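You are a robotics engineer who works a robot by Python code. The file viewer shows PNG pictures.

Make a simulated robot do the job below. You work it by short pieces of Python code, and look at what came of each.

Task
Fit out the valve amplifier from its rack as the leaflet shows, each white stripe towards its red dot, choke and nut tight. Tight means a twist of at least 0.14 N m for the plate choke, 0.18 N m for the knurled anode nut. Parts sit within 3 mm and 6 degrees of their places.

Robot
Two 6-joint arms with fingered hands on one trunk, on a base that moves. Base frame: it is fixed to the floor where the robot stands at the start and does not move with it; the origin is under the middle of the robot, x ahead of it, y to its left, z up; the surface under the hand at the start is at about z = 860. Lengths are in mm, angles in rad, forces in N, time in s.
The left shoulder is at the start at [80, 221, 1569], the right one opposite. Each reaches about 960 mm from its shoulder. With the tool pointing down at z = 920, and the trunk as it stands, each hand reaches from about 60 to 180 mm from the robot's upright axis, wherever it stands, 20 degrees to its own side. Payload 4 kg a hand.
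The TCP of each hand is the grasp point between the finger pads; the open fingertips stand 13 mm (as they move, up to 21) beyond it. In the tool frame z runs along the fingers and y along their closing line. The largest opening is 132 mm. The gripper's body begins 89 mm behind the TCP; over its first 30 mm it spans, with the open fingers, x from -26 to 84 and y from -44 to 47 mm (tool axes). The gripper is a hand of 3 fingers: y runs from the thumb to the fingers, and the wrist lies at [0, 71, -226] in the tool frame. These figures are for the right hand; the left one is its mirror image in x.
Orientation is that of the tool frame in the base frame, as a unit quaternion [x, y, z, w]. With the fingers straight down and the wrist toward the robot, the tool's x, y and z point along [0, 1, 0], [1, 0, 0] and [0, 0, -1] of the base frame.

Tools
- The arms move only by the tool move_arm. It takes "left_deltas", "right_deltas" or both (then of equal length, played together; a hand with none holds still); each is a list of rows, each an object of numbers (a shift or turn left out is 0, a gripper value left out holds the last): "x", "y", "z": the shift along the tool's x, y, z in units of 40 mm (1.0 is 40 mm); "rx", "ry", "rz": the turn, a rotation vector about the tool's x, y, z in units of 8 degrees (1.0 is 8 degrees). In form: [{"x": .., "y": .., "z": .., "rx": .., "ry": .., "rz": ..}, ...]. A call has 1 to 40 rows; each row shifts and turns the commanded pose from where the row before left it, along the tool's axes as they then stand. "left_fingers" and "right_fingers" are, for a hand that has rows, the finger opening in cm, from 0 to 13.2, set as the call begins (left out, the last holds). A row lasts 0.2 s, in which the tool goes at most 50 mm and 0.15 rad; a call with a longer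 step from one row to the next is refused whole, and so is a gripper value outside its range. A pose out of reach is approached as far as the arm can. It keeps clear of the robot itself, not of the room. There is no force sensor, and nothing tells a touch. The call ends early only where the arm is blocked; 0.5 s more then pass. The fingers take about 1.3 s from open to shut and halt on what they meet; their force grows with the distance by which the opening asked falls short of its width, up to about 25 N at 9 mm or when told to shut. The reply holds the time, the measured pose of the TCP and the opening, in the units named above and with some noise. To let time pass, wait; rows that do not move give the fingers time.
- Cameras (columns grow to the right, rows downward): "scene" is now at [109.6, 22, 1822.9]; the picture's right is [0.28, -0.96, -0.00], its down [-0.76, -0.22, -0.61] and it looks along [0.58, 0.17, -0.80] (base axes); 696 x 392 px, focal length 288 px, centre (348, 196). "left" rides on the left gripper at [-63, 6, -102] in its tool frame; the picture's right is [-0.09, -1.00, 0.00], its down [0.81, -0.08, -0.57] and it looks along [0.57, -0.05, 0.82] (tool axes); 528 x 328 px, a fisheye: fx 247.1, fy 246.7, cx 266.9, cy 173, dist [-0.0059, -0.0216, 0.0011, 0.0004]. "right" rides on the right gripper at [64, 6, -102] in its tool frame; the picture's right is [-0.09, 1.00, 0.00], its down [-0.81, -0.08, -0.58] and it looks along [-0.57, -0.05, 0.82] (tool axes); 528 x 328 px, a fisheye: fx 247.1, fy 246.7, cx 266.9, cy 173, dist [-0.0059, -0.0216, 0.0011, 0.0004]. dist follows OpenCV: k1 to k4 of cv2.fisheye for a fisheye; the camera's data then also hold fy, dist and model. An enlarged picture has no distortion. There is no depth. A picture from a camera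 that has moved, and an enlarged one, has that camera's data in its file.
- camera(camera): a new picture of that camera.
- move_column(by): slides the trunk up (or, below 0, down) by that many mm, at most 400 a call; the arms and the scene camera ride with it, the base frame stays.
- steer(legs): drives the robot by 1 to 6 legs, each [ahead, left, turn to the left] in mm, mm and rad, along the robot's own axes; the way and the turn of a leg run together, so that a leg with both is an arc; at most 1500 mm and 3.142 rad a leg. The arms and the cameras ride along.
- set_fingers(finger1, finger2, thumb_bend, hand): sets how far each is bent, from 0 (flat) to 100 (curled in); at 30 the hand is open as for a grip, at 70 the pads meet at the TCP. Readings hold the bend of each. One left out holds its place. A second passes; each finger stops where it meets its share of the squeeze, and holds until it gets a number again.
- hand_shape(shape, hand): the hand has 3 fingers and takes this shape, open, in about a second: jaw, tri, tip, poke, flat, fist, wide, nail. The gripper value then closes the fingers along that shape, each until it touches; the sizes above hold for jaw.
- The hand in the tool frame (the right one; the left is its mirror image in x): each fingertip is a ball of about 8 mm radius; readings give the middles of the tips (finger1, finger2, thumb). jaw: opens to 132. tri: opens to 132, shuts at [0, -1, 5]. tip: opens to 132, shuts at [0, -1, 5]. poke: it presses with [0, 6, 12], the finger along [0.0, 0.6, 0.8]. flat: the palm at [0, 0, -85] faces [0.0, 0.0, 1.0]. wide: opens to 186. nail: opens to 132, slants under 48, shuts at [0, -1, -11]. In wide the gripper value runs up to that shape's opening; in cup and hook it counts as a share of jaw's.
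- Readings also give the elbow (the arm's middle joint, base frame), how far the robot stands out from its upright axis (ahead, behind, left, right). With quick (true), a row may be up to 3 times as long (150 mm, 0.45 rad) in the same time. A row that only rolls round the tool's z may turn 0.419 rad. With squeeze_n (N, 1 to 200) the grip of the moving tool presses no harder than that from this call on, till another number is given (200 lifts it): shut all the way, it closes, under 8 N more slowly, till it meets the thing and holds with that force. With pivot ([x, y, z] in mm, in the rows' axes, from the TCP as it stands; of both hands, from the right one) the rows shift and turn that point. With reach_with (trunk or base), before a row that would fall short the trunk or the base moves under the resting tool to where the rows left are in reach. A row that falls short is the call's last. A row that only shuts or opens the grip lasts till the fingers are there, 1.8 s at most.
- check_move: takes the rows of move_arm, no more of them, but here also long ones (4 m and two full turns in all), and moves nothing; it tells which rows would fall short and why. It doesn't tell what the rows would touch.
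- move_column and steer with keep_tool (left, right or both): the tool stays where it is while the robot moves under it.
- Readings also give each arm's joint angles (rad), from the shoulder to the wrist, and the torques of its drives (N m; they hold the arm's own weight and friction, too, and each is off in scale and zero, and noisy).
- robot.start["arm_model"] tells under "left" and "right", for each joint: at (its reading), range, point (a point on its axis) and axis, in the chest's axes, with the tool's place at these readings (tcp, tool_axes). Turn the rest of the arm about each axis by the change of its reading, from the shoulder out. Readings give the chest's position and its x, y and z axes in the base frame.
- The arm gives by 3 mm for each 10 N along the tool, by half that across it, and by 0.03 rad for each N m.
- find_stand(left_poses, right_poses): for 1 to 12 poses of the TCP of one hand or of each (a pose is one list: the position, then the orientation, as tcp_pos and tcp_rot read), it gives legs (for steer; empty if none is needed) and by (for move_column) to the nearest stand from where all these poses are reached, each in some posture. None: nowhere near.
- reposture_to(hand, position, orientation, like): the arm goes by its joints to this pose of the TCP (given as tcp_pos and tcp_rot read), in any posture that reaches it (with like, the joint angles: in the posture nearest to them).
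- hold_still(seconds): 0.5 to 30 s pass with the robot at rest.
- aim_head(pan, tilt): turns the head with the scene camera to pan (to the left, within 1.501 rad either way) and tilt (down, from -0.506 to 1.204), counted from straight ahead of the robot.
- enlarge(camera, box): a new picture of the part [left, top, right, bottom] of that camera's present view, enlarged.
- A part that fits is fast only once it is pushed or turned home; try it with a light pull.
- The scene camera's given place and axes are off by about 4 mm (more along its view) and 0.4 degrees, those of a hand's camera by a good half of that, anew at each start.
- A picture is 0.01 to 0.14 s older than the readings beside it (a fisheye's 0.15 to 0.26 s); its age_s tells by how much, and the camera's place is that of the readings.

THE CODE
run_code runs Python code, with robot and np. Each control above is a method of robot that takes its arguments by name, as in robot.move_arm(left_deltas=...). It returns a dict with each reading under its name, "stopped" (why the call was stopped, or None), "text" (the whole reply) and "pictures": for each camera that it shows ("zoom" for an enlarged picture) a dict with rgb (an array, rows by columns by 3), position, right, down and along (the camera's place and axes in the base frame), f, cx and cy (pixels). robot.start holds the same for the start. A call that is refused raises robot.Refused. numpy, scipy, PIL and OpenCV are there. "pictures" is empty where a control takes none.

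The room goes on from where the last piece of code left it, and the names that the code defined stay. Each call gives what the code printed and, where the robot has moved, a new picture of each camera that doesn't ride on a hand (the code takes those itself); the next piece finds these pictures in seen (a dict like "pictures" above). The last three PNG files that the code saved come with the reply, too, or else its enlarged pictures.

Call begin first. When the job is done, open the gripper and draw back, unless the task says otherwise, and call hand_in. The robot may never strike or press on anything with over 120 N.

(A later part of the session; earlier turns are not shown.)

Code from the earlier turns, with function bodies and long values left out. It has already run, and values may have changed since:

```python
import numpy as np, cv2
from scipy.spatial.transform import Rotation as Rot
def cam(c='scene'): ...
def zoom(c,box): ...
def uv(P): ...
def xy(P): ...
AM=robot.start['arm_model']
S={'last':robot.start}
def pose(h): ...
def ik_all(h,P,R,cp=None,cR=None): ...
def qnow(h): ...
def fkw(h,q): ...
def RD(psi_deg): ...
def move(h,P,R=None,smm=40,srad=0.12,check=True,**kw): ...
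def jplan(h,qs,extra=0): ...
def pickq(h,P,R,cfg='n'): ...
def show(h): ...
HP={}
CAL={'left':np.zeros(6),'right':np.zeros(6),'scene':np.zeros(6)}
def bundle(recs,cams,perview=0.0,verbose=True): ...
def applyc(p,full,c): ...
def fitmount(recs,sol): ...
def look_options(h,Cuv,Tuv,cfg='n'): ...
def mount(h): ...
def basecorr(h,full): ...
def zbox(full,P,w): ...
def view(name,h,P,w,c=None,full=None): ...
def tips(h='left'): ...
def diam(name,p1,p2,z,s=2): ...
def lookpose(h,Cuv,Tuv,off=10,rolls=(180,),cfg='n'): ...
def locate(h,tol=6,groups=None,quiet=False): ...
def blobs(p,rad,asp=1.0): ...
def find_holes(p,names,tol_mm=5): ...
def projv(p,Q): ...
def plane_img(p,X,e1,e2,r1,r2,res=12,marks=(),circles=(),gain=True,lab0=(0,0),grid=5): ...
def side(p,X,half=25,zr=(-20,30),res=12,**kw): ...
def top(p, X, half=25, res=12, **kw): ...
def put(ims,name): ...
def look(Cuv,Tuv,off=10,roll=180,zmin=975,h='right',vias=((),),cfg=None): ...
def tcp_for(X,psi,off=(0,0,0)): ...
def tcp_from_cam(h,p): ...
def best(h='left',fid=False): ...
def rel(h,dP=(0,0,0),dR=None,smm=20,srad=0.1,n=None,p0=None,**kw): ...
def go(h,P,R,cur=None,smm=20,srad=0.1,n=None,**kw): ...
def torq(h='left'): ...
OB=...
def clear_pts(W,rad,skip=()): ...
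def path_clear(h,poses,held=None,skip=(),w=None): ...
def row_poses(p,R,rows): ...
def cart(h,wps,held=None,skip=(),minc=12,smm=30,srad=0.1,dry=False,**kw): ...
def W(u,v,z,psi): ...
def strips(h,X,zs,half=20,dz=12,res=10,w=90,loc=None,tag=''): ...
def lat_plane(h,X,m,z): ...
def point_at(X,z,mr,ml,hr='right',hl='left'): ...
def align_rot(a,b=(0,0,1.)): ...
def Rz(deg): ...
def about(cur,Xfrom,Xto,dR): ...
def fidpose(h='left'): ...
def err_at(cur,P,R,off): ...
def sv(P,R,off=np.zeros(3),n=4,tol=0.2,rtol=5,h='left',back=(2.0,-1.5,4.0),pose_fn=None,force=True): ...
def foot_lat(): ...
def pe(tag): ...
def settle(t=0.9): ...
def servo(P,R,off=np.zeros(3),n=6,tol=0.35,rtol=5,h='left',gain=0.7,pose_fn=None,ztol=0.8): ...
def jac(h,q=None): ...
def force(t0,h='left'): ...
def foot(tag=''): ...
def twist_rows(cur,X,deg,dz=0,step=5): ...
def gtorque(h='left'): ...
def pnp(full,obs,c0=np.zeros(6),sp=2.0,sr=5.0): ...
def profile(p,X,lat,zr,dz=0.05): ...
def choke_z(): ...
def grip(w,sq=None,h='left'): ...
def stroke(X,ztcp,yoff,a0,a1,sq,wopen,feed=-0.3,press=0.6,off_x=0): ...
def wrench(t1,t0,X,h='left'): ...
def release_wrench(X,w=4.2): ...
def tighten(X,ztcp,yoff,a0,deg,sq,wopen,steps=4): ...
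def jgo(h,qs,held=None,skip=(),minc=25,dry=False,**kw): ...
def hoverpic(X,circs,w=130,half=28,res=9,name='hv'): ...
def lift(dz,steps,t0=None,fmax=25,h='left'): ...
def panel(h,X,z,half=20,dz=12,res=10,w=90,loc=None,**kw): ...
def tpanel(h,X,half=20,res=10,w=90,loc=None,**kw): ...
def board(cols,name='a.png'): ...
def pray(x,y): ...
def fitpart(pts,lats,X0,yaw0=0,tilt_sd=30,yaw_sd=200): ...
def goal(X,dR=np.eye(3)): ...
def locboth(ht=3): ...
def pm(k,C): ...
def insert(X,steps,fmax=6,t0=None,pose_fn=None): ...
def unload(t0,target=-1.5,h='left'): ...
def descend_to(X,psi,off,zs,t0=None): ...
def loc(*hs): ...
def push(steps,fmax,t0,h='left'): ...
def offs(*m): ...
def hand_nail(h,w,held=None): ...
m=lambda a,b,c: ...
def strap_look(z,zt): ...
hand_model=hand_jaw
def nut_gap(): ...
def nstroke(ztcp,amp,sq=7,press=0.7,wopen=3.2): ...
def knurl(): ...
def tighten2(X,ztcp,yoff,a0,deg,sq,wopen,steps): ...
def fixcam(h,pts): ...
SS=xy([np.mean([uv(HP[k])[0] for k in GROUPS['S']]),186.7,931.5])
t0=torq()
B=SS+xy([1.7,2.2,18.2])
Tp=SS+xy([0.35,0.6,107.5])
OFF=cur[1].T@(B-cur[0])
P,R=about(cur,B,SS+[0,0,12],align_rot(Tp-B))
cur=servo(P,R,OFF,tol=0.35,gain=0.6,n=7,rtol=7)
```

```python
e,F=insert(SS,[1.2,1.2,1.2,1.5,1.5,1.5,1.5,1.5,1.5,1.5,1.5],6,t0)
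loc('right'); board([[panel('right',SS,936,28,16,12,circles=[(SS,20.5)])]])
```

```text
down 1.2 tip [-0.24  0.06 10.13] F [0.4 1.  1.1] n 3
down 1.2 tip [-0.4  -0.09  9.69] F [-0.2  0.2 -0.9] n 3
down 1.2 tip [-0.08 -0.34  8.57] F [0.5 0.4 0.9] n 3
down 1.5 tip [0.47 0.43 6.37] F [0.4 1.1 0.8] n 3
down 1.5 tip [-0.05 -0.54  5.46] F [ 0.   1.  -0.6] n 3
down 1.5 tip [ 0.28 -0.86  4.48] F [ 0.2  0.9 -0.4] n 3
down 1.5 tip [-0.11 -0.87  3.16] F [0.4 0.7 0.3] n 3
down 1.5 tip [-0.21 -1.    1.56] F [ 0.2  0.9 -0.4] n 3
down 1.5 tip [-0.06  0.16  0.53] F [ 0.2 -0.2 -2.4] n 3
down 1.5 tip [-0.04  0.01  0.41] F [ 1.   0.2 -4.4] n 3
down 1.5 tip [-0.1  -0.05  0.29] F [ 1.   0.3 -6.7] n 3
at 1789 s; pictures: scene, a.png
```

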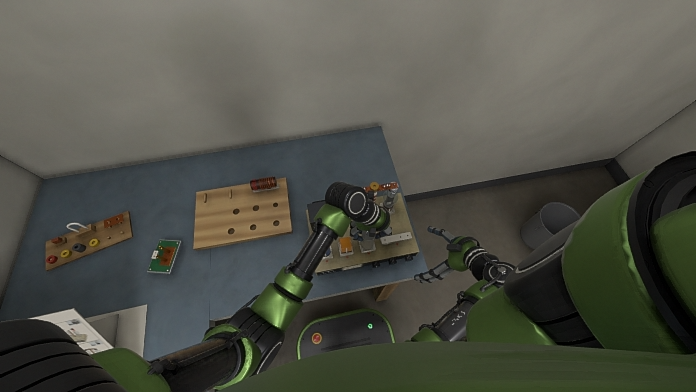

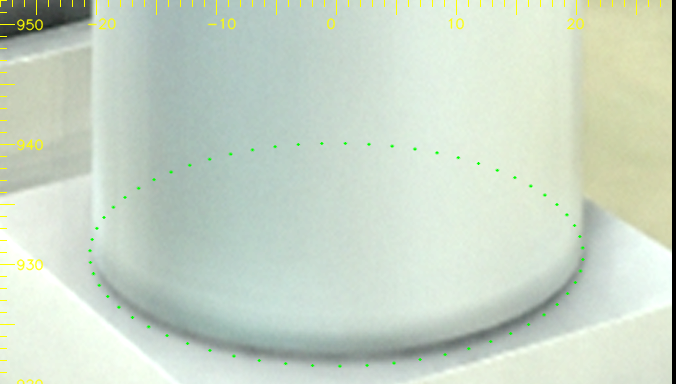

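```python
e,F=insert(SS,[2,2,1.5],13,t0)
unload(t0,-0.5); grip(5.4); settle(0.6); rel('left',(0,0,50),smm=8); settle(0.5)
OB['CAN']=('c',530.5,186.7,21,1022); del OB['SMALL']
SL=(HP['L1']+HP['L3'])/2; print(uv(SL),[uv(HP[k]) for k in ('L1','L2','L3')])
for z in (965,985,1005,1025,1045): print(z,[(np.round(a[0],2).tolist(),round(a[1],2)) for a in ik_all('left',np.r_[SL[:2],z],RD(-90)) if a[0][5]<0])
for z in (922,960,1050): print(z,[(np.round(a[0],2).tolist(),round(a[1],2)) for a in ik_all('left',xy([842,-113,z]),RD(90))])
loc('right'); board([[panel('right',SS,975,28,55,6,w=150,circles=[(SS,20.5)])]])
```

```text
down 2 tip [-0.19 -0.34  0.25] F [  0.    0.1 -12. ] n 3
down 2 tip [-0.58 -0.33  0.  ] F [  0.7   0.3 -12.4] n 3
down 1.5 tip [-0.84 -0.28 -0.41] F [ -0.9  -0.4 -16.4] n 3
unloaded [ 2.5  0.7 -1.4]
[433.4  186.78 931.5 ] [array([471.4 , 186.74, 931.5 ]), array([419.41, 186.8 , 931.5 ]), array([395.4 , 186.82, 931.5 ])]
965 [([-0.89, 0.6, 0.0, 0.77, 0.55, -1.81, 0.9], np.float64(0.19))]
985 [([-0.89, 0.57, 0.0, 0.87, 0.56, -1.88, 0.94], np.float64(0.13))]
1005 [([-0.89, 0.56, 0.0, 0.96, 0.57, -1.94, 0.98], np.float64(0.07))]
1025 [([-0.89, 0.55, 0.0, 1.03, 0.59, -1.99, 1.02], np.float64(0.01))]
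1045 []
922 []
960 []
1050 []
at 1800 s; pictures: scene, a.png
```

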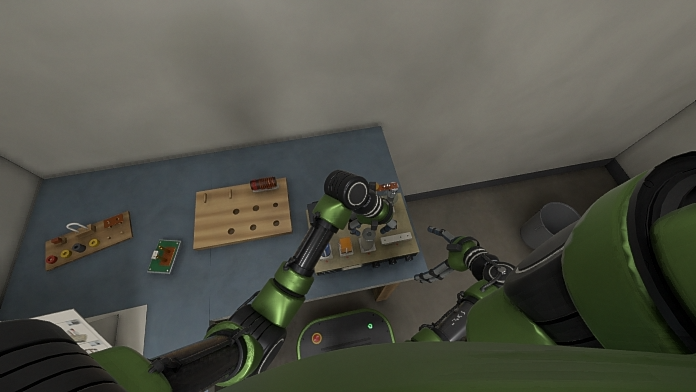

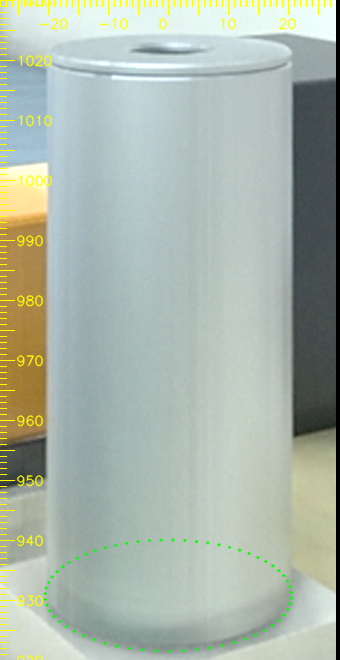

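```python
CO=xy([842,-113,919])
def RT(psi,ax,ay): return RD(psi)@Rot.from_euler('xy',[ax,ay],degrees=True).as_matrix()
for ax in (-12,0,12):
  for ay in (-14,-9,9,14):
    f=lambda X,psi:[(round(a[1],2),round(a[0][6],1)) for a in ik_all('left',X,RT(psi,ax,ay)) if a[0][5]<0]
    print(ax,ay,'pick',[f(CO+[0,0,d],90) for d in (0,60,150)],'place',[f(np.r_[SL[:2],z],-90) for z in (965,1005,1050)])
```

```text
-12 -14 pick [[], [(np.float64(0.09), np.float64(-2.9))], []] place [[(np.float64(0.34), np.float64(0.8))], [(np.float64(0.23), np.float64(0.9))], [(np.float64(0.12), np.float64(1.0))]]
-12 -9 pick [[(np.float64(0.14), np.float64(-2.9))], [(np.float64(0.03), np.float64(-3.0))], []] place [[(np.float64(0.3), np.float64(0.9))], [(np.float64(0.19), np.float64(1.0))], [(np.float64(0.08), np.float64(1.0))]]
-12 9 pick [[], [], []] place [[(np.float64(0.23), np.float64(1.0))], [(np.float64(0.09), np.float64(1.1))], []]
-12 14 pick [[(np.float64(0.08), np.float64(2.9))], [], []] place [[(np.float64(0.25), np.float64(1.1))], [(np.float64(0.09), np.float64(1.1))], []]
0 -14 pick [[(np.float64(0.24), np.float64(-2.8))], [(np.float64(0.1), np.float64(-2.9))], []] place [[(np.float64(0.23), np.float64(0.8))], [(np.float64(0.12), np.float64(0.8))], [(np.float64(0.02), np.float64(0.9))]]
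0 -9 pick [[(np.float64(0.14), np.float64(-2.9))], [(np.float64(0.05), np.float64(-3.0))], []] place [[(np.float64(0.21), np.float64(0.8))], [(np.float64(0.1), np.float64(0.9))], []]
0 9 pick [[], [], []] place [[(np.float64(0.27), np.float64(0.9))], [(np.float64(0.07), np.float64(1.0))], []]
0 14 pick [[(np.float64(0.03), np.float64(3.0))], [], []] place [[], [(np.float64(0.11), np.float64(1.0))], []]
12 -14 pick [[(np.float64(0.36), np.float64(-2.6))], [(np.float64(0.16), np.float64(-2.8))], [(np.float64(0.01), np.float64(-3.0))]] place [[(np.float64(0.17), np.float64(0.6))], [(np.float64(0.05), np.float64(0.8))], []]
12 -9 pick [[(np.float64(0.25), np.float64(-2.7))], [(np.float64(0.1), np.float64(-2.9))], []] place [[(np.float64(0.18), np.float64(0.7))], [(np.float64(0.04), np.float64(0.8))], []]
12 9 pick [[], [], []] place [[], [], []]
12 14 pick [[(np.float64(0.08), np.float64(2.9))], [], []] place [[], [], [(np.float64(0.04), np.float64(1.0)), (np.float64(0.09), np.float64(1.0))]]
at 1800 s; pictures: none, as the robot has not moved
```

```python
a=[a for a in lookpose('right',(225,375,1040),(433,186,945),8,(180,)) if a[3][5]>0][0]; print(a[3]); jgo('right',[a[3]],minc=20)
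OB['coil']=('b',787,897,-135,-91,941); del OB['rail']
RP=RT(90,0,-10); q=pickq('left',CO+[0,0,62],RP); print(q)
cart('left',[W(560,210,1100,-10),W(740,210,1110,15)],minc=12)
jgo('left',[[-0.15,0.1,0,2.05,0.3,-1.75,1.0],[-0.1,0.2,0,1.9,-0.2,-1.6,-0.8],[-0.1,0.35,0,1.4,-0.25,-1.1,-2.7],q],minc=15); grip(6.4); move('left',CO+[0,0,62],RP); settle(); show('left')
i1=hoverpic(CO+[0,0,0],[],260,70,7); put([i1],'a.png')
```

```text
[ 1.49 -0.49  0.    1.97 -2.09  1.44 -0.67]
jgo rows 3 clear (83.74645767720551, 'sockets', 0)
[-0.14  0.4   0.    1.12 -0.3  -0.86 -2.95]
rows 9 clear (37.004513170015024, 'CAN', 0) margin 0.25 q [-0.27 -0.28  0.    2.32  0.59 -1.62  2.26]
jgo rows 48 clear (16.20141462843585, 'coil', 47)
left uv [ 841.07 -113.4   982.1 ] psi 90.18 z [10.1   0.13] w 63.8 q [-0.15  0.39  0.    1.16 -0.3  -0.89 -2.95]
at 1817 s; pictures: scene, a.png
```

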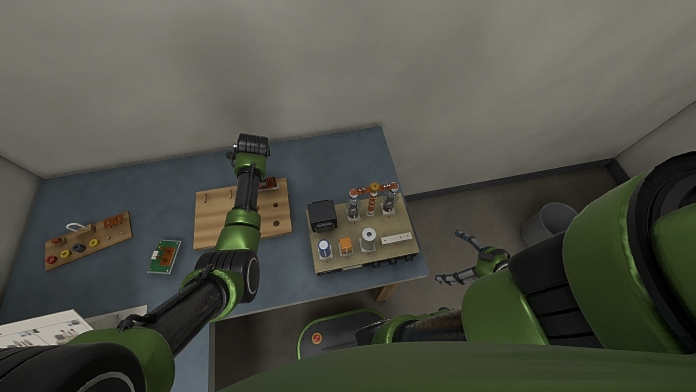

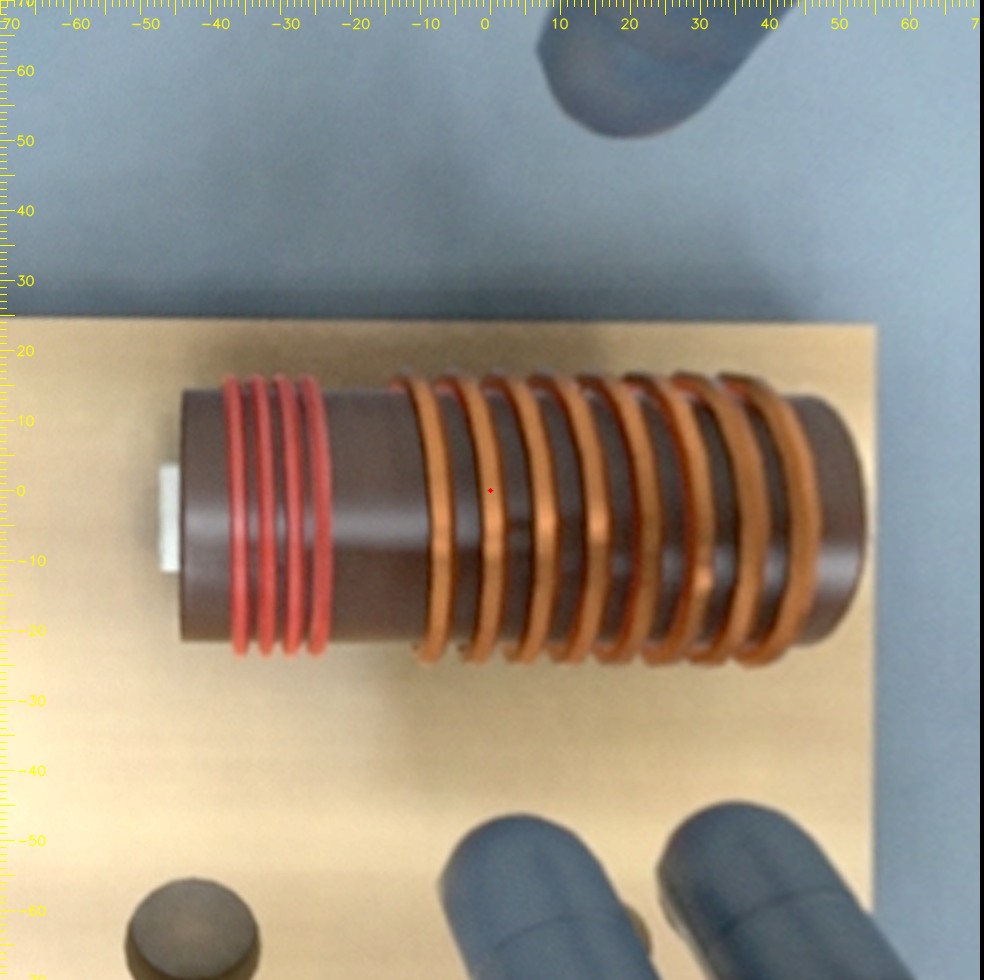

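```python
CO=xy([840,-109.1,919]); RP=RT(89.6,0,-10); P=CO-RP@[0,0,4.5]
go('left',P+[0,0,30],RP,S['cur'],smm=8); settle(); cur=best(); print(uv(cur[0]-P)); t0=torq()
go('left',P,RP,cur,smm=4); settle(); print(np.round(force(t0),1),uv(best()[0]-P))
i1=hoverpic(CO,[],300,60,5); put([i1],'a.png')
board([[panel('scene',CO,919,60,50,5,w=116,loc=(cam('scene'),CAL['scene'],{}))]],'b.png')
```

```text
[ 0.2  -0.25 29.2 ]
[-0.7  1.   0.3] [-1.03 -1.45 -0.2 ]
at 1822 s; pictures: scene, a.png, b.png
```

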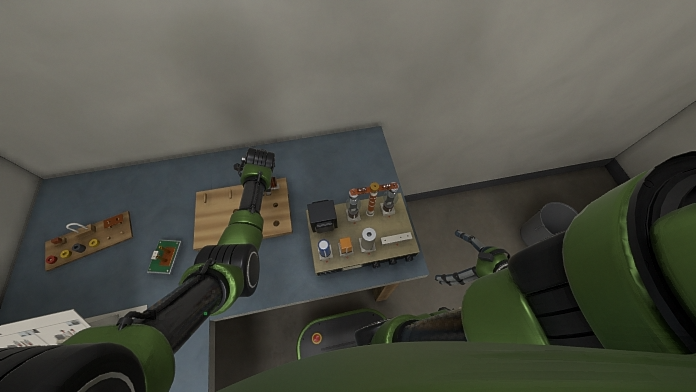

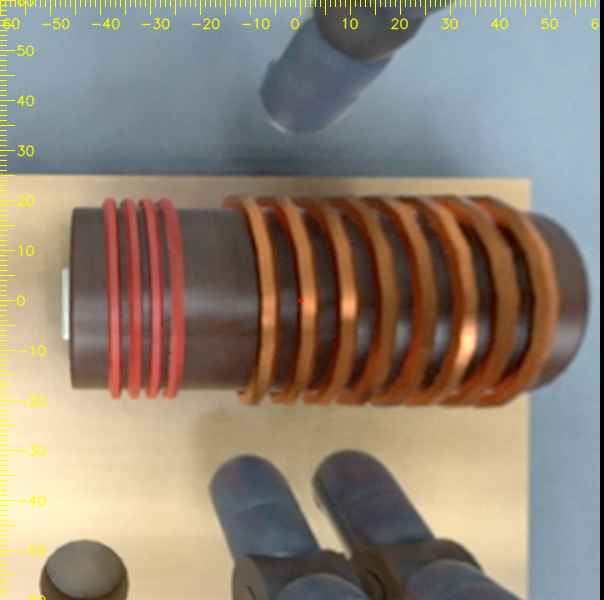

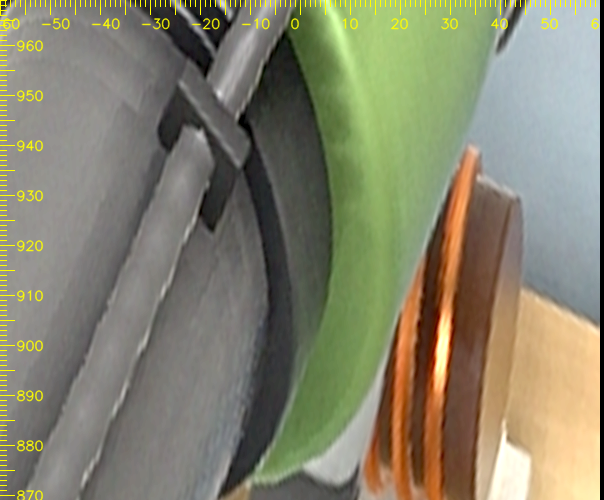

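```python
import inspect
p0=cam('left')
t0=torq('left')
grip(0,24); settle(0.8)
print(tips(), S['last']['left_opening'] if 'left_opening' in S['last'] else [k for k in S['last']])
print('F',force(t0))
p1=cam('left')
put([p0['rgb'],p1['rgb']],'a.png')
```

```text
[[-11.6  27.2   5.4]
 [ 13.   26.5   5.8]
 [  0.3 -24.1   2.5]] ['stopped', 'text', 'time_s', 'left_tcp_pos', 'left_tcp_rot', 'left_grip_width', 'left_shape', 'left_bend', 'left_fingertips', 'left_joint angles', 'left_joint torques', 'left_elbow', 'right_tcp_pos', 'right_tcp_rot', 'right_grip_width', 'right_shape', 'right_bend', 'right_fingertips', 'right_joint angles', 'right_joint torques', 'right_elbow', 'trunk travel left (down, up)', 'robot x, y, heading', 'stands out', 'chest position', 'chest axes', 'head pan, tilt', 'pictures']
F [-0.03 -0.21  2.69]
at 1825 s; pictures: scene, a.png
```

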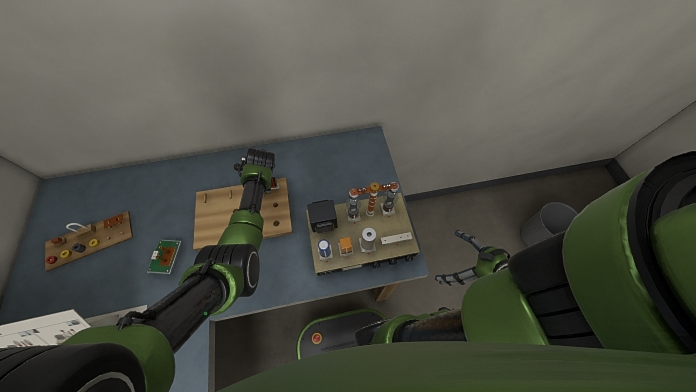

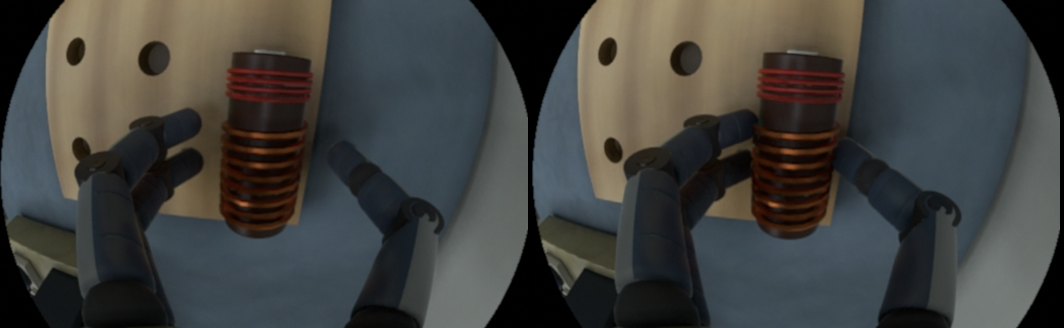

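```python
ok=lift(0,[3,6,10,15,20],t0)
print(ok,qnow('left'),uv(pose('left')[0]))
p1=cam('left')
z=zoom('scene',[215,130,315,210])
put([p1['rgb']],'a.png'); put([z['rgb']],'b.png')
```

```text
lift 3 F [ 0.1 -1.1  1.7] z 924.8 [ 27.2  26.5 -24.1]
lift 6 F [ 0.2 -1.2 -0. ] z 930.0 [ 27.2  26.5 -24.1]
lift 10 F [ 0.  -0.8  0.9] z 940.4 [ 27.2  26.5 -24.1]
lift 15 F [ 1.  -1.   0.3] z 956.3 [ 27.2  26.5 -24.1]
lift 20 F [0.3 0.4 3.2] z 975.5 [ 26.1  26.5 -25.7]
True [-0.15  0.37  0.    1.17 -0.29 -0.87 -2.95] [ 839.27 -108.8   975.5 ]
at 1832 s; pictures: scene, a.png, b.png
```

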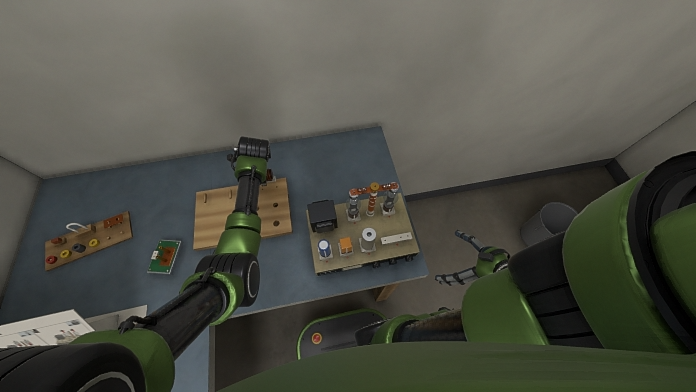

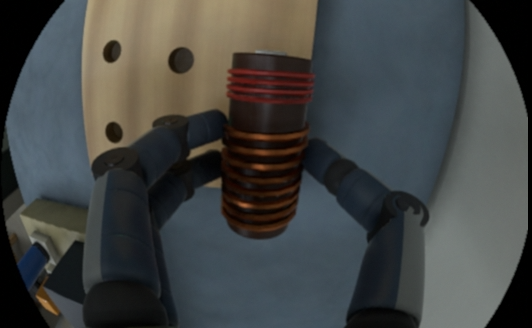

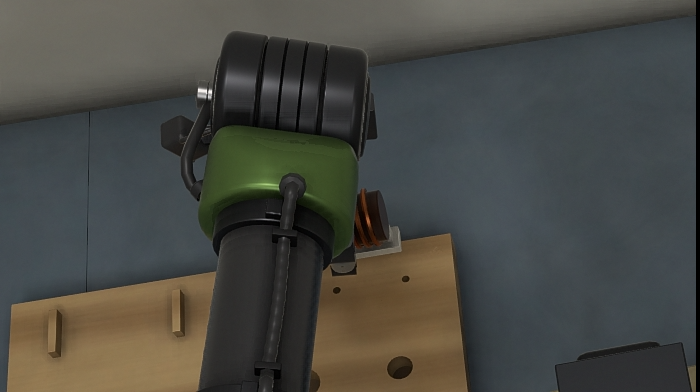

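```python
del OB['coil']
RG=RT(-90,0,-10)
for (u,v,z) in [(433.4,186.8,964),(433.4,186.8,985),(433.4,186.8,1000),(433.4,186.8,1015),(433.4,230,1010),(433.4,280,1010),(480,300,1030),(520,320,1050),(600,300,1060),(700,250,1080)]:
    print((u,v,z),[(np.round(q,2),round(m,2)) for q,m in ik_all('left',xy([u,v,z]),RG)])
print(np.array(AM['left']['range']))
```

```text
(433.4, 186.8, 964) [(array([-0.85,  0.48,  0.  ,  0.96,  0.63, -1.79,  0.81]), np.float64(0.21)), (array([-0.85,  0.48,  0.  ,  0.96, -2.51,  1.79, -2.33]), np.float64(0.21))]
(433.4, 186.8, 985) [(array([-0.85,  0.46,  0.  ,  1.05,  0.64, -1.85,  0.85]), np.float64(0.15)), (array([-0.85,  0.46,  0.  ,  1.05, -2.5 ,  1.85, -2.29]), np.float64(0.15))]
(433.4, 186.8, 1000) [(array([-0.85,  0.45,  0.  ,  1.1 ,  0.65, -1.89,  0.88]), np.float64(0.12)), (array([-0.85,  0.45,  0.  ,  1.1 , -2.49,  1.89, -2.26]), np.float64(0.12))]
(433.4, 186.8, 1015) [(array([-0.85,  0.45,  0.  ,  1.16,  0.66, -1.93,  0.91]), np.float64(0.08)), (array([-0.85,  0.45,  0.  ,  1.16, -2.48,  1.93, -2.23]), np.float64(0.08))]
(433.4, 230, 1010) [(array([-0.91,  0.36,  0.  ,  1.27,  0.68, -1.91,  0.99]), np.float64(0.09)), (array([-0.91,  0.36,  0.  ,  1.27, -2.46,  1.91, -2.15]), np.float64(0.09))]
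(433.4, 280, 1010) [(array([-0.99,  0.28,  0.  ,  1.4 ,  0.7 , -1.89,  1.08]), np.float64(0.12)), (array([-0.99,  0.28,  0.  ,  1.4 , -2.44,  1.89, -2.06]), np.float64(0.12))]
(480, 300, 1030) [(array([-0.97,  0.14,  0.  ,  1.64,  0.73, -1.98,  1.14]), np.float64(0.02)), (array([-0.97,  0.14,  0.  ,  1.64, -2.41,  1.98, -2.01]), np.float64(0.02))]
(520, 320, 1050) []
(600, 300, 1060) []
(700, 250, 1080) []
[[-1.87  1.87]
 [-1.15  2.16]
 [ 0.    0.  ]
 [ 0.03  2.57]
 [-2.86  2.86]
 [-2.01  2.01]
 [-3.    3.  ]]
at 1832 s; pictures: none, as the robot has not moved
```

```python
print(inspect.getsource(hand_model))
RP=RT(89.6,0,-10)
held=[]
for s in np.arange(-36,37,12):
    held.append(np.r_[RP.T@xy([s+2,0,-4.]),23])
for s in np.arange(-42,43,12):
    held.append(np.r_[RP.T@xy([s+2,0,-31.]),14]); held.append(np.r_[RP.T@xy([s+2,0,-48.]),7])
held=np.array(held); HC=held
print(uv(pose('right')[0]), qnow('right'))
pr,Rr=pose('right'); print([np.round(uv(pr+Rr@t)) for t in tips('right')])
qa=pickq('left',xy([450,300,1015]),RG); print(qa)
vias=[[-0.1,0.35,0,1.4,-0.25,-1.1,-2.7],[-0.1,0.2,0,1.9,-0.2,-1.6,-0.8],[-0.15,0.1,0,2.05,0.3,-1.75,1.0],[-0.7,0.05,0,2.0,0.6,-1.9,1.1],qa]
for q in vias:
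    p,R=fkw('left',np.array(q,float)); print(np.round(uv(p)),np.round(uv(R[:,2]),2),np.round(uv(R[:,1]),2))
jgo('left',vias,held=[tuple(h) for h in HC] if False else HC,dry=True)
```

```text
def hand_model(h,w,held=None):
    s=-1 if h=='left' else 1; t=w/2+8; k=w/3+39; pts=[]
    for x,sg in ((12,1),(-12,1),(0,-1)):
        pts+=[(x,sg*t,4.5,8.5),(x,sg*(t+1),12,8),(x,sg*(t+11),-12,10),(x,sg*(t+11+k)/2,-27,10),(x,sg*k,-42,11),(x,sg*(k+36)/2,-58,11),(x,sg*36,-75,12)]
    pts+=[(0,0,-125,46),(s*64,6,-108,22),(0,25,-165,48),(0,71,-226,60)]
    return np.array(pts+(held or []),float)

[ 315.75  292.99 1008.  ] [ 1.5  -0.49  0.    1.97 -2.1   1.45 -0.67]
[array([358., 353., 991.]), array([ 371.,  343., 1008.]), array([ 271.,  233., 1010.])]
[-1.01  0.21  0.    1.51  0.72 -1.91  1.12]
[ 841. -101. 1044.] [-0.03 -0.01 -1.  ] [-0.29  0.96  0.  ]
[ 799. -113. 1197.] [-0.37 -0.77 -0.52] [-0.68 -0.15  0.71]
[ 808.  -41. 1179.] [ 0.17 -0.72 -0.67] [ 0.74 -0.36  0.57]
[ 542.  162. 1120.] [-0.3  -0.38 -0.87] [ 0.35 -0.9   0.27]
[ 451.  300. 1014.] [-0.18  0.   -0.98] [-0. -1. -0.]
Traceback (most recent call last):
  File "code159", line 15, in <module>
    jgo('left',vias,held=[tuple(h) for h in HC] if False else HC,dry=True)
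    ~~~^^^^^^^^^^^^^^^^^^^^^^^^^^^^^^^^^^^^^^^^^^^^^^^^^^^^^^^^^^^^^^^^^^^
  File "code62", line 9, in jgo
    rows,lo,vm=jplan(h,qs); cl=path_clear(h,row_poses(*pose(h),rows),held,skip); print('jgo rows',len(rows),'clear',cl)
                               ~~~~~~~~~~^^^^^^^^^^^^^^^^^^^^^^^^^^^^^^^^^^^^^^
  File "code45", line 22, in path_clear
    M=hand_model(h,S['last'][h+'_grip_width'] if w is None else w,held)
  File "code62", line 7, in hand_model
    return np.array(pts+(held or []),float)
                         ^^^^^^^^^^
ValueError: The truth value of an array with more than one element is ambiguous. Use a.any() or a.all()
at 1832 s; pictures: none, as the robot has not moved
```

```python
HC=[tuple(h) for h in held]
qa=pickq('left',xy([475,290,1022]),RG); print(qa)
vias=[[-0.1,0.35,0,1.4,-0.25,-1.1,-2.7],[-0.1,0.2,0,1.9,-0.2,-1.6,-0.8],[-0.15,0.1,0,2.05,0.3,-1.75,1.0],[-0.75,-0.1,0,2.1,0.6,-1.9,1.1],qa]
for q in vias:
    p,R=fkw('left',np.array(q,float)); print(np.round(uv(p)),np.round(uv(R[:,2]),2),np.round(uv(R[:,1]),2))
jgo('left',vias,held=HC,dry=True)
rows,lo,vm=jplan('left',vias); ps=row_poses(*pose('left'),rows); M=hand_model('left',36,HC)
MR=hand_model('right',132); PR=pr+MR[:,:3]@Rr.T
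for i,(p,R) in enumerate(ps):
    A=p+M[:,:3]@R.T
    d=np.linalg.norm(A[:,None]-PR[None],axis=2)-M[:,3][:,None]-MR[:,3][None]
    if i%3==0 or i==len(ps)-1: print(i,np.round(uv(p)),clear_pts(A,M[:,3],()),'right %.0f'%d.min())
```

```text
[-0.96  0.17  0.    1.58  0.72 -1.97  1.1 ]
[ 841. -101. 1044.] [-0.03 -0.01 -1.  ] [-0.29  0.96  0.  ]
[ 799. -113. 1197.] [-0.37 -0.77 -0.52] [-0.68 -0.15  0.71]
[ 808.  -41. 1179.] [ 0.17 -0.72 -0.67] [ 0.74 -0.36  0.57]
[ 568.  224. 1096.] [-0.29 -0.33 -0.9 ] [ 0.29 -0.92  0.25]
[ 475.  290. 1021.] [-0.18  0.   -0.98] [-0. -1. -0.]
jgo rows 52 clear (-0.12292573802868034, 'CA', 44)
0 [ 840. -108.  991.] (50.01919863026137, 'board') right 544
3 [ 839. -105. 1041.] (93.69737117425245, 'board') right 576
6 [ 812. -101. 1060.] (107.51167544810949, 'board') right 564
9 [ 791. -103. 1085.] (130.67231768881743, 'board') right 556
12 [ 779. -108. 1114.] (131.07515230935928, 'trafo') right 558
15 [ 777. -114. 1145.] (150.25192928019953, 'trafo') right 562
18 [ 787. -118. 1175.] (148.0489650487864, 'wall') right 552
21 [ 797. -118. 1198.] (150.62457170055967, 'wall') right 547
24 [ 796. -118. 1207.] (157.3813262785198, 'wall') right 541
27 [ 801. -111. 1208.] (171.93141560935865, 'wall') right 542
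30 [ 806.  -97. 1203.] (177.87790179319865, 'wall') right 544
33 [ 808.  -75. 1191.] (183.07121980517468, 'trafo') right 529
36 [ 806.  -46. 1176.] (172.52786275134093, 'trafo') right 513
39 [ 716.    8. 1148.] (101.06536287380823, 'trafo') right 420
42 [ 643.   79. 1124.] (33.10940227563829, 'strap') right 325
45 [ 590.  161. 1104.] (29.482381992479226, 'CA') right 246
48 [ 541.  232. 1070.] (5.713044857691964, 'CAN') right 155
51 [ 474.  286. 1019.] (41.26258104472826, 'CAN') right 52
at 1832 s; pictures: none, as the robot has not moved
```

```python
qa=pickq('left',xy([480,305,1020]),RG); print(qa)
vias=[[-0.1,0.35,0,1.4,-0.25,-1.1,-2.7],[-0.1,0.2,0,1.9,-0.2,-1.6,-0.8],[-0.15,0.0,0,2.1,0.3,-1.8,1.0],[-0.4,-0.3,0,2.3,0.5,-1.95,1.15],[-0.85,-0.2,0,2.1,0.7,-1.97,1.2],qa]
for q in vias:
    p,R=fkw('left',np.array(q,float)); print(np.round(uv(p)),np.round(uv(R[:,2]),2),np.round(uv(R[:,1]),2))
jgo('left',vias,held=HC,dry=True)
rows,lo,vm=jplan('left',vias); ps=row_poses(*pose('left'),rows)
for i,(p,R) in enumerate(ps):
    A=p+M[:,:3]@R.T
    d=np.linalg.norm(A[:,None]-PR[None],axis=2)-M[:,3][:,None]-MR[:,3][None]
    if i>34: print(i,np.round(uv(p)),clear_pts(A,M[:,3],()),'right %.0f'%d.min())
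r=robot.check_move(left_deltas=rows[:40]); print(r['text'][:400])
```

```text
[-0.98  0.13  0.    1.62  0.72 -1.96  1.12]
[ 841. -101. 1044.] [-0.03 -0.01 -1.  ] [-0.29  0.96  0.  ]
[ 799. -113. 1197.] [-0.37 -0.77 -0.52] [-0.68 -0.15  0.71]
[ 815.    7. 1145.] [ 0.18 -0.66 -0.73] [ 0.72 -0.42  0.55]
[ 730.  203. 1095.] [-0.03 -0.4  -0.92] [ 0.61 -0.74  0.3 ]
[ 591.  318. 1060.] [-0.22 -0.12 -0.97] [ 0.19 -0.98  0.08]
[ 481.  305. 1019.] [-0.18  0.   -0.98] [-0. -1. -0.]
jgo rows 52 clear (22.551876174491735, 'BLUE', 44)
35 [ 814.  -11. 1148.] (148.15567812897055, 'trafo') right 492
36 [ 814.    3. 1142.] (143.15114054212603, 'trafo') right 486
37 [ 793.   33. 1130.] (120.21370857429423, 'trafo') right 455
38 [ 775.   65. 1119.] (94.53306049371658, 'trafo') right 423
39 [ 759.   97. 1110.] (74.7138200830948, 'trafo') right 394
40 [ 746.  131. 1103.] (59.52958353508261, 'trafo') right 369
41 [ 736.  165. 1097.] (48.43254183889587, 'trafo') right 349
42 [ 729.  199. 1092.] (45.300998245039466, 'BLUE') right 334
43 [ 696.  215. 1084.] (26.777849535330915, 'BLUE') right 303
44 [ 666.  235. 1077.] (22.551876174491735, 'BLUE') right 263
45 [ 637.  258. 1070.] (43.88730774608004, 'RELAY') right 224
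46 [ 612.  284. 1063.] (55.81993981190567, 'CAN') right 187
47 [ 589.  313. 1058.] (81.8455326090691, 'CAN') right 153
48 [ 562.  307. 1043.] (66.09503194255169, 'CAN') right 126
49 [ 534.  303. 1032.] (53.44200813621706, 'CAN') right 99
50 [ 507.  301. 1023.] (46.6840657301479, 'CAN') right 72
51 [ 479.  301. 1017.] (48.91054014335722, 'CAN') right 46
every row is in reach
left fingertips at the last pose, as now bent (base frame): [[744.0, 209.0, 1124.0], [759.0, 226.0, 1115.0], [711.0, 243.0, 1099.0]]
at 1832 s; pictures: scene
```

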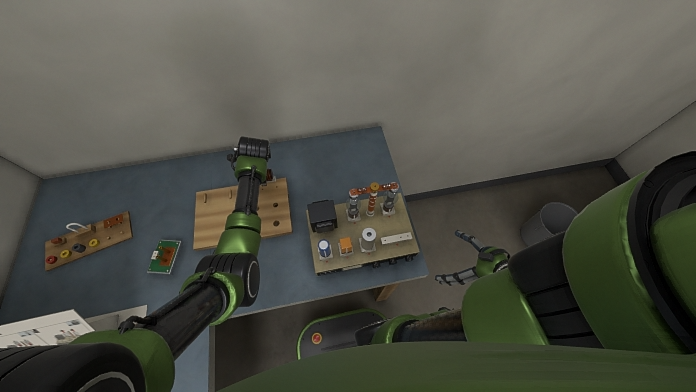

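```python
jgo('left',vias[:3],held=HC); settle(0.7)
print(qnow('left'),uv(pose('left')[0]),tips())
p1=cam('left'); put([p1['rgb']],'a.png')
v2=[[-0.3,-0.3,0,2.42,0.5,-1.9,1.15],[-0.8,-0.25,0,2.25,0.7,-1.95,1.2],qa]
for q in v2:
    p,R=fkw('left',np.array(q,float)); print(np.round(uv(p)),np.round(uv(R[:,2]),2),np.round(uv(R[:,1]),2))
jgo('left',v2,held=HC,dry=True)
```

```text
jgo rows 37 clear (50.01919863026137, 'board', 0)
[-0.15  0.02  0.    2.09  0.3  -1.81  1.  ] [ 813.79    0.82 1143.4 ] [[-11.8  26.1   3.5]
 [ 11.7  26.5   5.1]
 [ -0.8 -25.7   2.8]]
[ 750.  170. 1145.] [-0.03 -0.54 -0.84] [ 0.71 -0.61  0.36]
[ 599.  306. 1099.] [-0.29 -0.21 -0.93] [ 0.26 -0.96  0.13]
[ 480.  306. 1019.] [-0.18  0.   -0.98] [-0. -1. -0.]
jgo rows 16 clear (47.53737324067501, 'CAN', 14)
at 1841 s; pictures: scene, a.png
```

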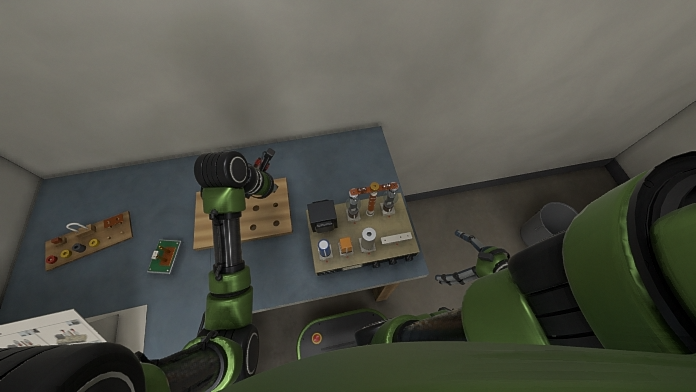

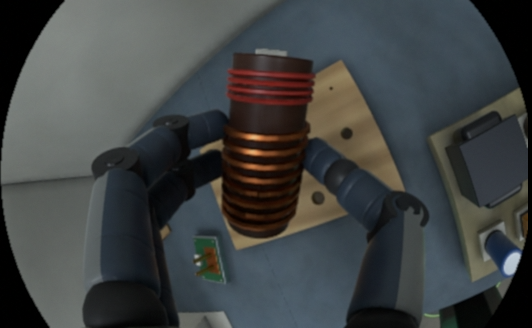

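```python
jgo('left',v2,held=HC); settle(0.8)
print(qnow('left'),uv(pose('left')[0]),tips())
p1=cam('left'); p2=cam('right'); put([p1['rgb'],p2['rgb']],'a.png')
pz=view('z','right',pose('left')[0]+np.array([0,0,-20.]),170); put([pz['rgb']],'b.png')
```

```text
jgo rows 16 clear (47.53737324067501, 'CAN', 14)
[-0.98  0.13  0.    1.61  0.72 -1.94  1.12] [ 478.57  301.46 1014.8 ] [[-11.8  26.1   3.5]
 [ 11.7  26.5   5.1]
 [ -0.8 -25.7   2.8]]
at 1846 s; pictures: scene, a.png, b.png
```

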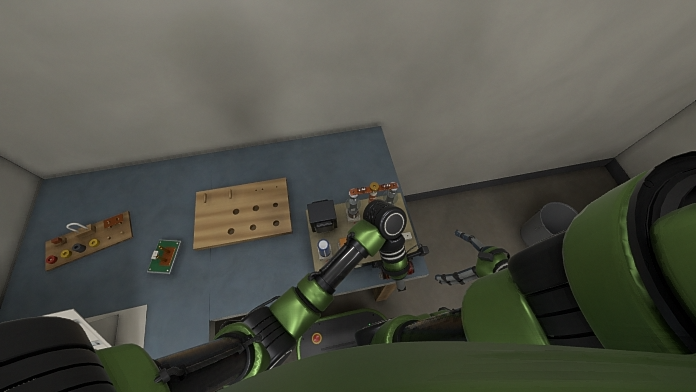

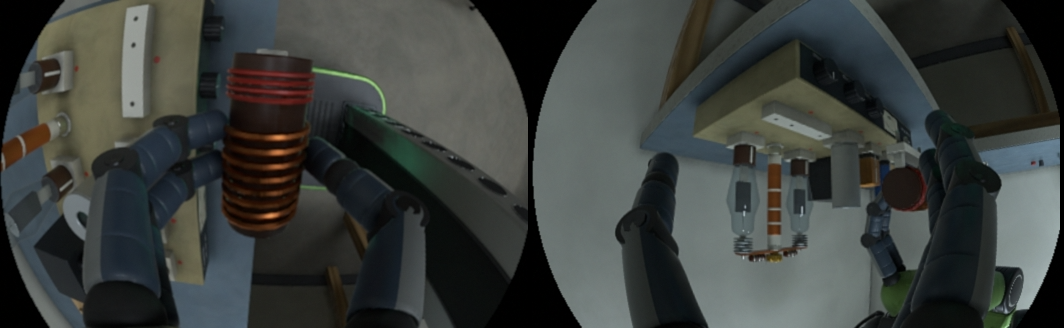

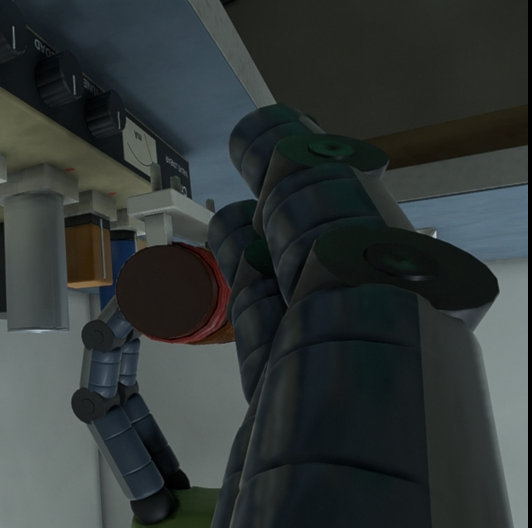

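```python
cart('left',[(xy([435,260,1012]),RG),(xy([433,187,1003]),RG)],held=HC,dry=True)
for z in (1003,985,970,965):
    A=xy([433,187,z])+hand_model('left',36)[:,:3]@RG.T
    print(z,clear_pts(A,hand_model('left',36)[:,3],()))
for w in (60,70,80):
    Mx=hand_model('left',w); A=xy([433,187,968])+Mx[:,:3]@RG.T
    print(w,clear_pts(A,Mx[:,3],()))
for P in ([435,260,1012],[433,187,1003]):
    A=xy(P)+M[:,:3]@RG.T; d=np.linalg.norm(A[:,None]-PR[None],axis=2)-M[:,3][:,None]-MR[:,3][None]; print('right',d.min())
```

```text
rows 6 clear (16.000000000000114, 'sockets', 5) margin 0.06 q [-0.84  0.46  0.    1.11  0.65 -1.9   0.89]
1003 (28.30898869582125, 'VB')
985 (24.703437091901073, 'VB')
970 (16.09852883185033, 'sockets')
965 (11.09852883185033, 'sockets')
60 (14.09852883185033, 'sockets')
70 (13.417746522988516, 'VB')
80 (10.102973054604348, 'VB')
right 52.86475842756765
right 96.30229634783784
at 1846 s; pictures: none, as the robot has not moved
```

```python
cart('left',[(xy([435,260,1012]),RG),(xy([433,187,1005]),RG)],held=HC,smm=20); settle(0.9)
print(qnow('left'),uv(pose('left')[0]))
loc('right'); print(S['n_right'],S['loc_right'][1])
p1=cam('left'); put([p1['rgb']],'b.png')
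pn=panel('right',SL,955,half=55,dz=45,res=8,w=130)
board([[pn]])
```

```text
rows 8 clear (18.000000000000114, 'sockets', 7) margin 0.06 q [-0.84  0.46  0.    1.11  0.65 -1.9   0.89]
[-0.85  0.44  0.    1.16  0.65 -1.92  0.92] [ 435.06  188.26 1005.8 ]
3 [ 1.42  0.92  5.11 -2.42  1.86  3.77]
at 1850 s; pictures: scene, b.png, a.png
```

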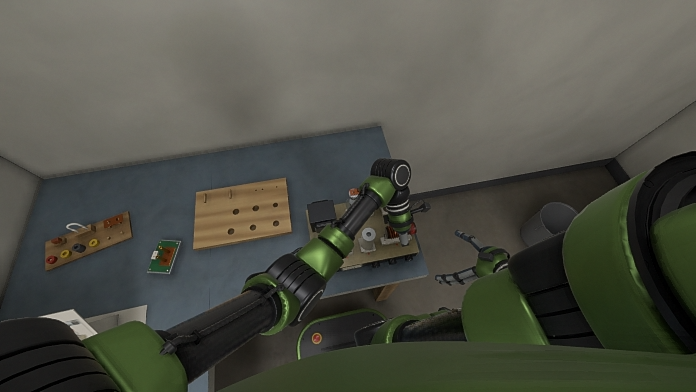

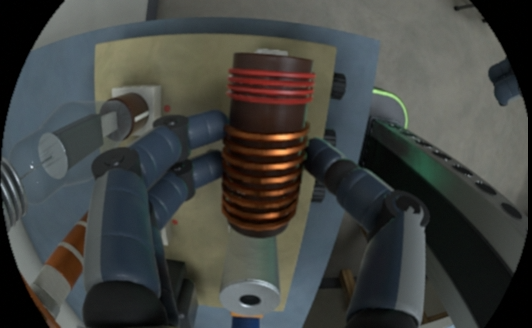

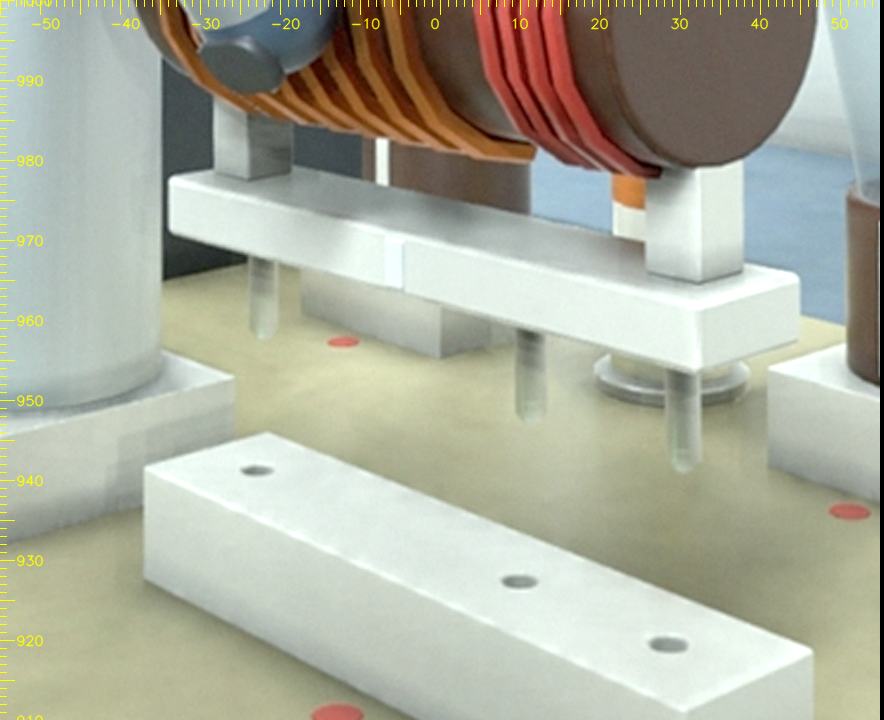

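```python
fixcam('right',[('L1',257,470),('L2',519,581),('L3',668,645)])
RAYS=[('L1',)+pray(264,337),('L2',)+pray(531,420),('L3',)+pray(684,470)]
for k,o,d in RAYS:
    # closest point to the vertical over the hole
    H=HP[k]; t=((H-o)[:2]@d[:2])/(d[:2]@d[:2]); Q=o+t*d; print(k,uv(Q-H))
pl=view('pl','left',SL+xy([-44,0,20.]),90); put([pl['rgb']],'b.png')
for C in ([380,430,1020],[400,450,1030],[350,440,1030],[170,200,1000],[170,230,1010],[190,260,1010]):
    print(C,[(r,np.round(uv(P)),np.round(q,2),round(m,2)) for r,P,R,q,m in lookpose('right',C,[433,187,945],off=10,rolls=(180,),cfg='p') if q[5]>0])
print(qnow('right'))
```

```text
fixcam [-0.12  0.13 -0.53  0.02  0.97 -0.34] 0.03322213477184389
L1 [-0.6  -0.78 18.35]
L2 [-1.01 -1.03 19.46]
L3 [-1.32 -1.17 19.68]
[380, 430, 1020] [(180, array([407., 314., 999.]), array([ 0.21, -1.01,  0.  ,  2.04,  1.49,  0.34,  2.83]), np.float64(0.14))]
[400, 450, 1030] [(180, array([ 417.,  332., 1007.]), array([ 0.74, -1.08,  0.  ,  2.07, -0.44,  0.1 , -1.75]), np.float64(0.07))]
[350, 440, 1030] [(180, array([ 389.,  327., 1007.]), array([-0.74, -1.09,  0.  ,  2.07,  1.85,  1.05,  2.98]), np.float64(0.02))]
[170, 200, 1000] [(180, array([291., 196., 990.]), array([ 1.02,  0.03,  0.  ,  1.38, -2.02,  1.67, -0.73]), np.float64(0.34))]
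[170, 230, 1010] [(180, array([289., 212., 996.]), array([ 1.09, -0.06,  0.  ,  1.52, -2.03,  1.63, -0.69]), np.float64(0.37))]
[190, 260, 1010] [(180, array([306., 227., 994.]), array([ 1.14, -0.18,  0.  ,  1.63, -2.03,  1.56, -0.67]), np.float64(0.45))]
[ 1.5  -0.49  0.    1.97 -2.1   1.45 -0.67]
at 1850 s; pictures: b.png
```

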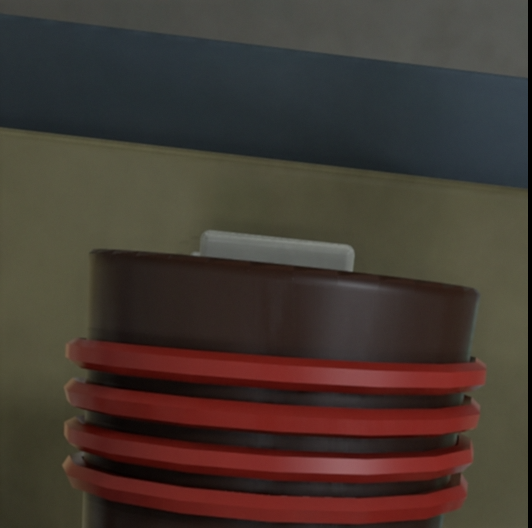

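```python
RV1=pose('right')
o=[a for a in lookpose('right',[180,135,995],[433,187,945],off=10,rolls=(180,),cfg='p') if a[3][5]>0]
print([(np.round(uv(a[1])),np.round(a[3],2),a[4]) for a in o])
RV2=(o[0][1],o[0][2])
cart('right',[RV2],dry=True)
cart('right',[RV2],minc=25); settle(0.9)
loc('right'); print(S['n_right'],S['loc_right'][1])
pn=panel('right',SL,950,half=35,dz=35,res=12,w=90)
board([[pn]])
```

```text
[(array([298., 161., 987.]), array([ 0.87,  0.2 ,  0.  ,  1.16, -2.04,  1.74, -0.82]), np.float64(0.2672606424533177))]
rows 10 clear (67.35603074140319, 'sockets', 9) margin 0.27 q [ 0.87  0.2   0.    1.16 -2.04  1.74 -0.82]
rows 10 clear (67.35603074140319, 'sockets', 9) margin 0.27 q [ 0.87  0.2   0.    1.16 -2.04  1.74 -0.82]
3 [ 1.26 -0.6   3.43 -2.71  0.96  4.18]
at 1853 s; pictures: scene, a.png
```

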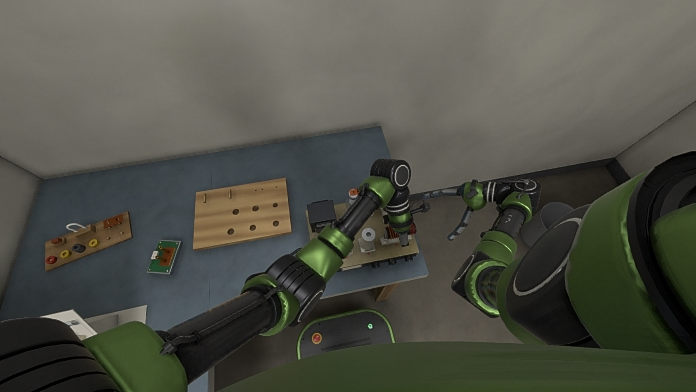

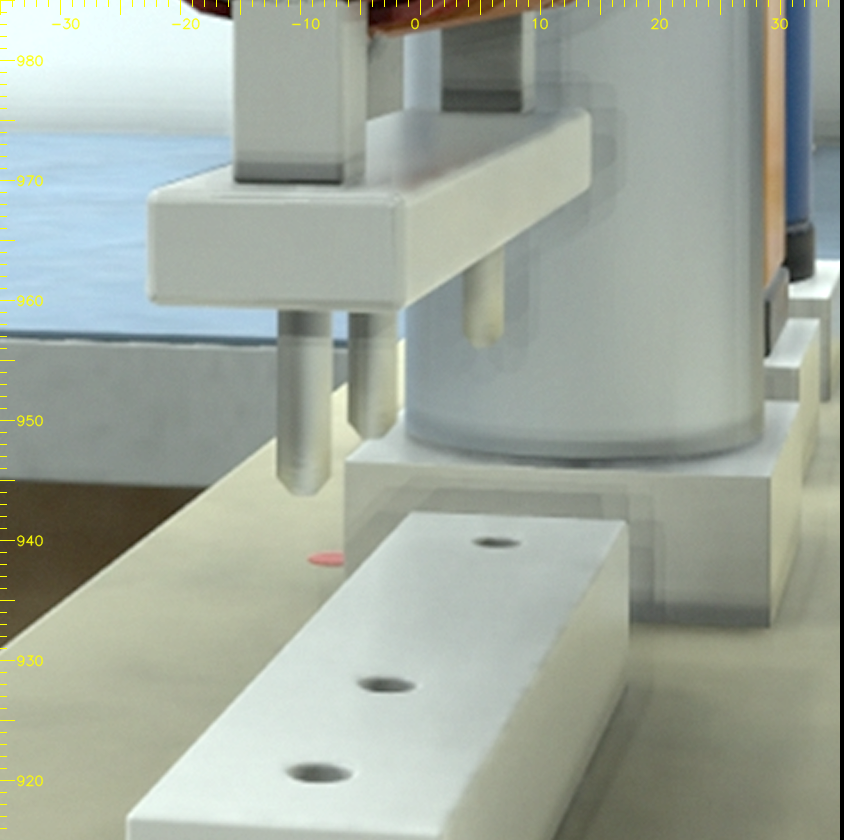

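```python
fixcam('right',[('L1',495.5,542),('L2',386,684.5),('L3',319,773)])
RAYS2=[('L1',)+pray(483,347),('L2',)+pray(373,437),('L3',)+pray(304,494)]
def tri2(a,b):
    A=np.zeros((3,3)); B=np.zeros(3)
    for o,d in (a,b):
        Pm=np.eye(3)-np.outer(d,d); A+=Pm; B+=Pm@o
    X=np.linalg.solve(A,B); return X,np.linalg.norm(np.cross(X-a[0],a[1]))
PT={}
for (k,o1,d1),(_,o2,d2) in zip(RAYS,RAYS2):
    X,e=tri2((o1,d1),(o2,d2)); PT[k]=X; print(k,uv(X-HP[k]),'miss %.2f'%e)
# roll from the bar's lower end edge and the post
for a,b in (((151,303),(404,308)),):
    o,d1=pray(*a); o,d2=pray(*b)
    ue=uv(PT['L3'])[0]-8
    f=lambda d:o+d*((ue-uv(o)[0])/uv(d)[0])
    print(uv(f(d1)),uv(f(d2)))
cur=best('left'); print(uv(cur[0]), uv(Rot.from_matrix(cur[1]@RG.T).as_rotvec()*1000))
```

```text
fixcam [ 0.06  0.11  0.16  0.93 -0.3   0.25] 0.019387368738789653
L1 [-2.59  0.75 19.03] miss 0.04
L2 [-2.56  0.5  20.07] miss 0.09
L3 [-2.74  0.44 20.4 ] miss 0.01
[384.66 196.14 966.22] [384.66 178.5  966.35]
[ 435.31  187.67 1006.51] [ 1.7  -2.78  3.71]
at 1853 s; pictures: none, as the robot has not moved
```

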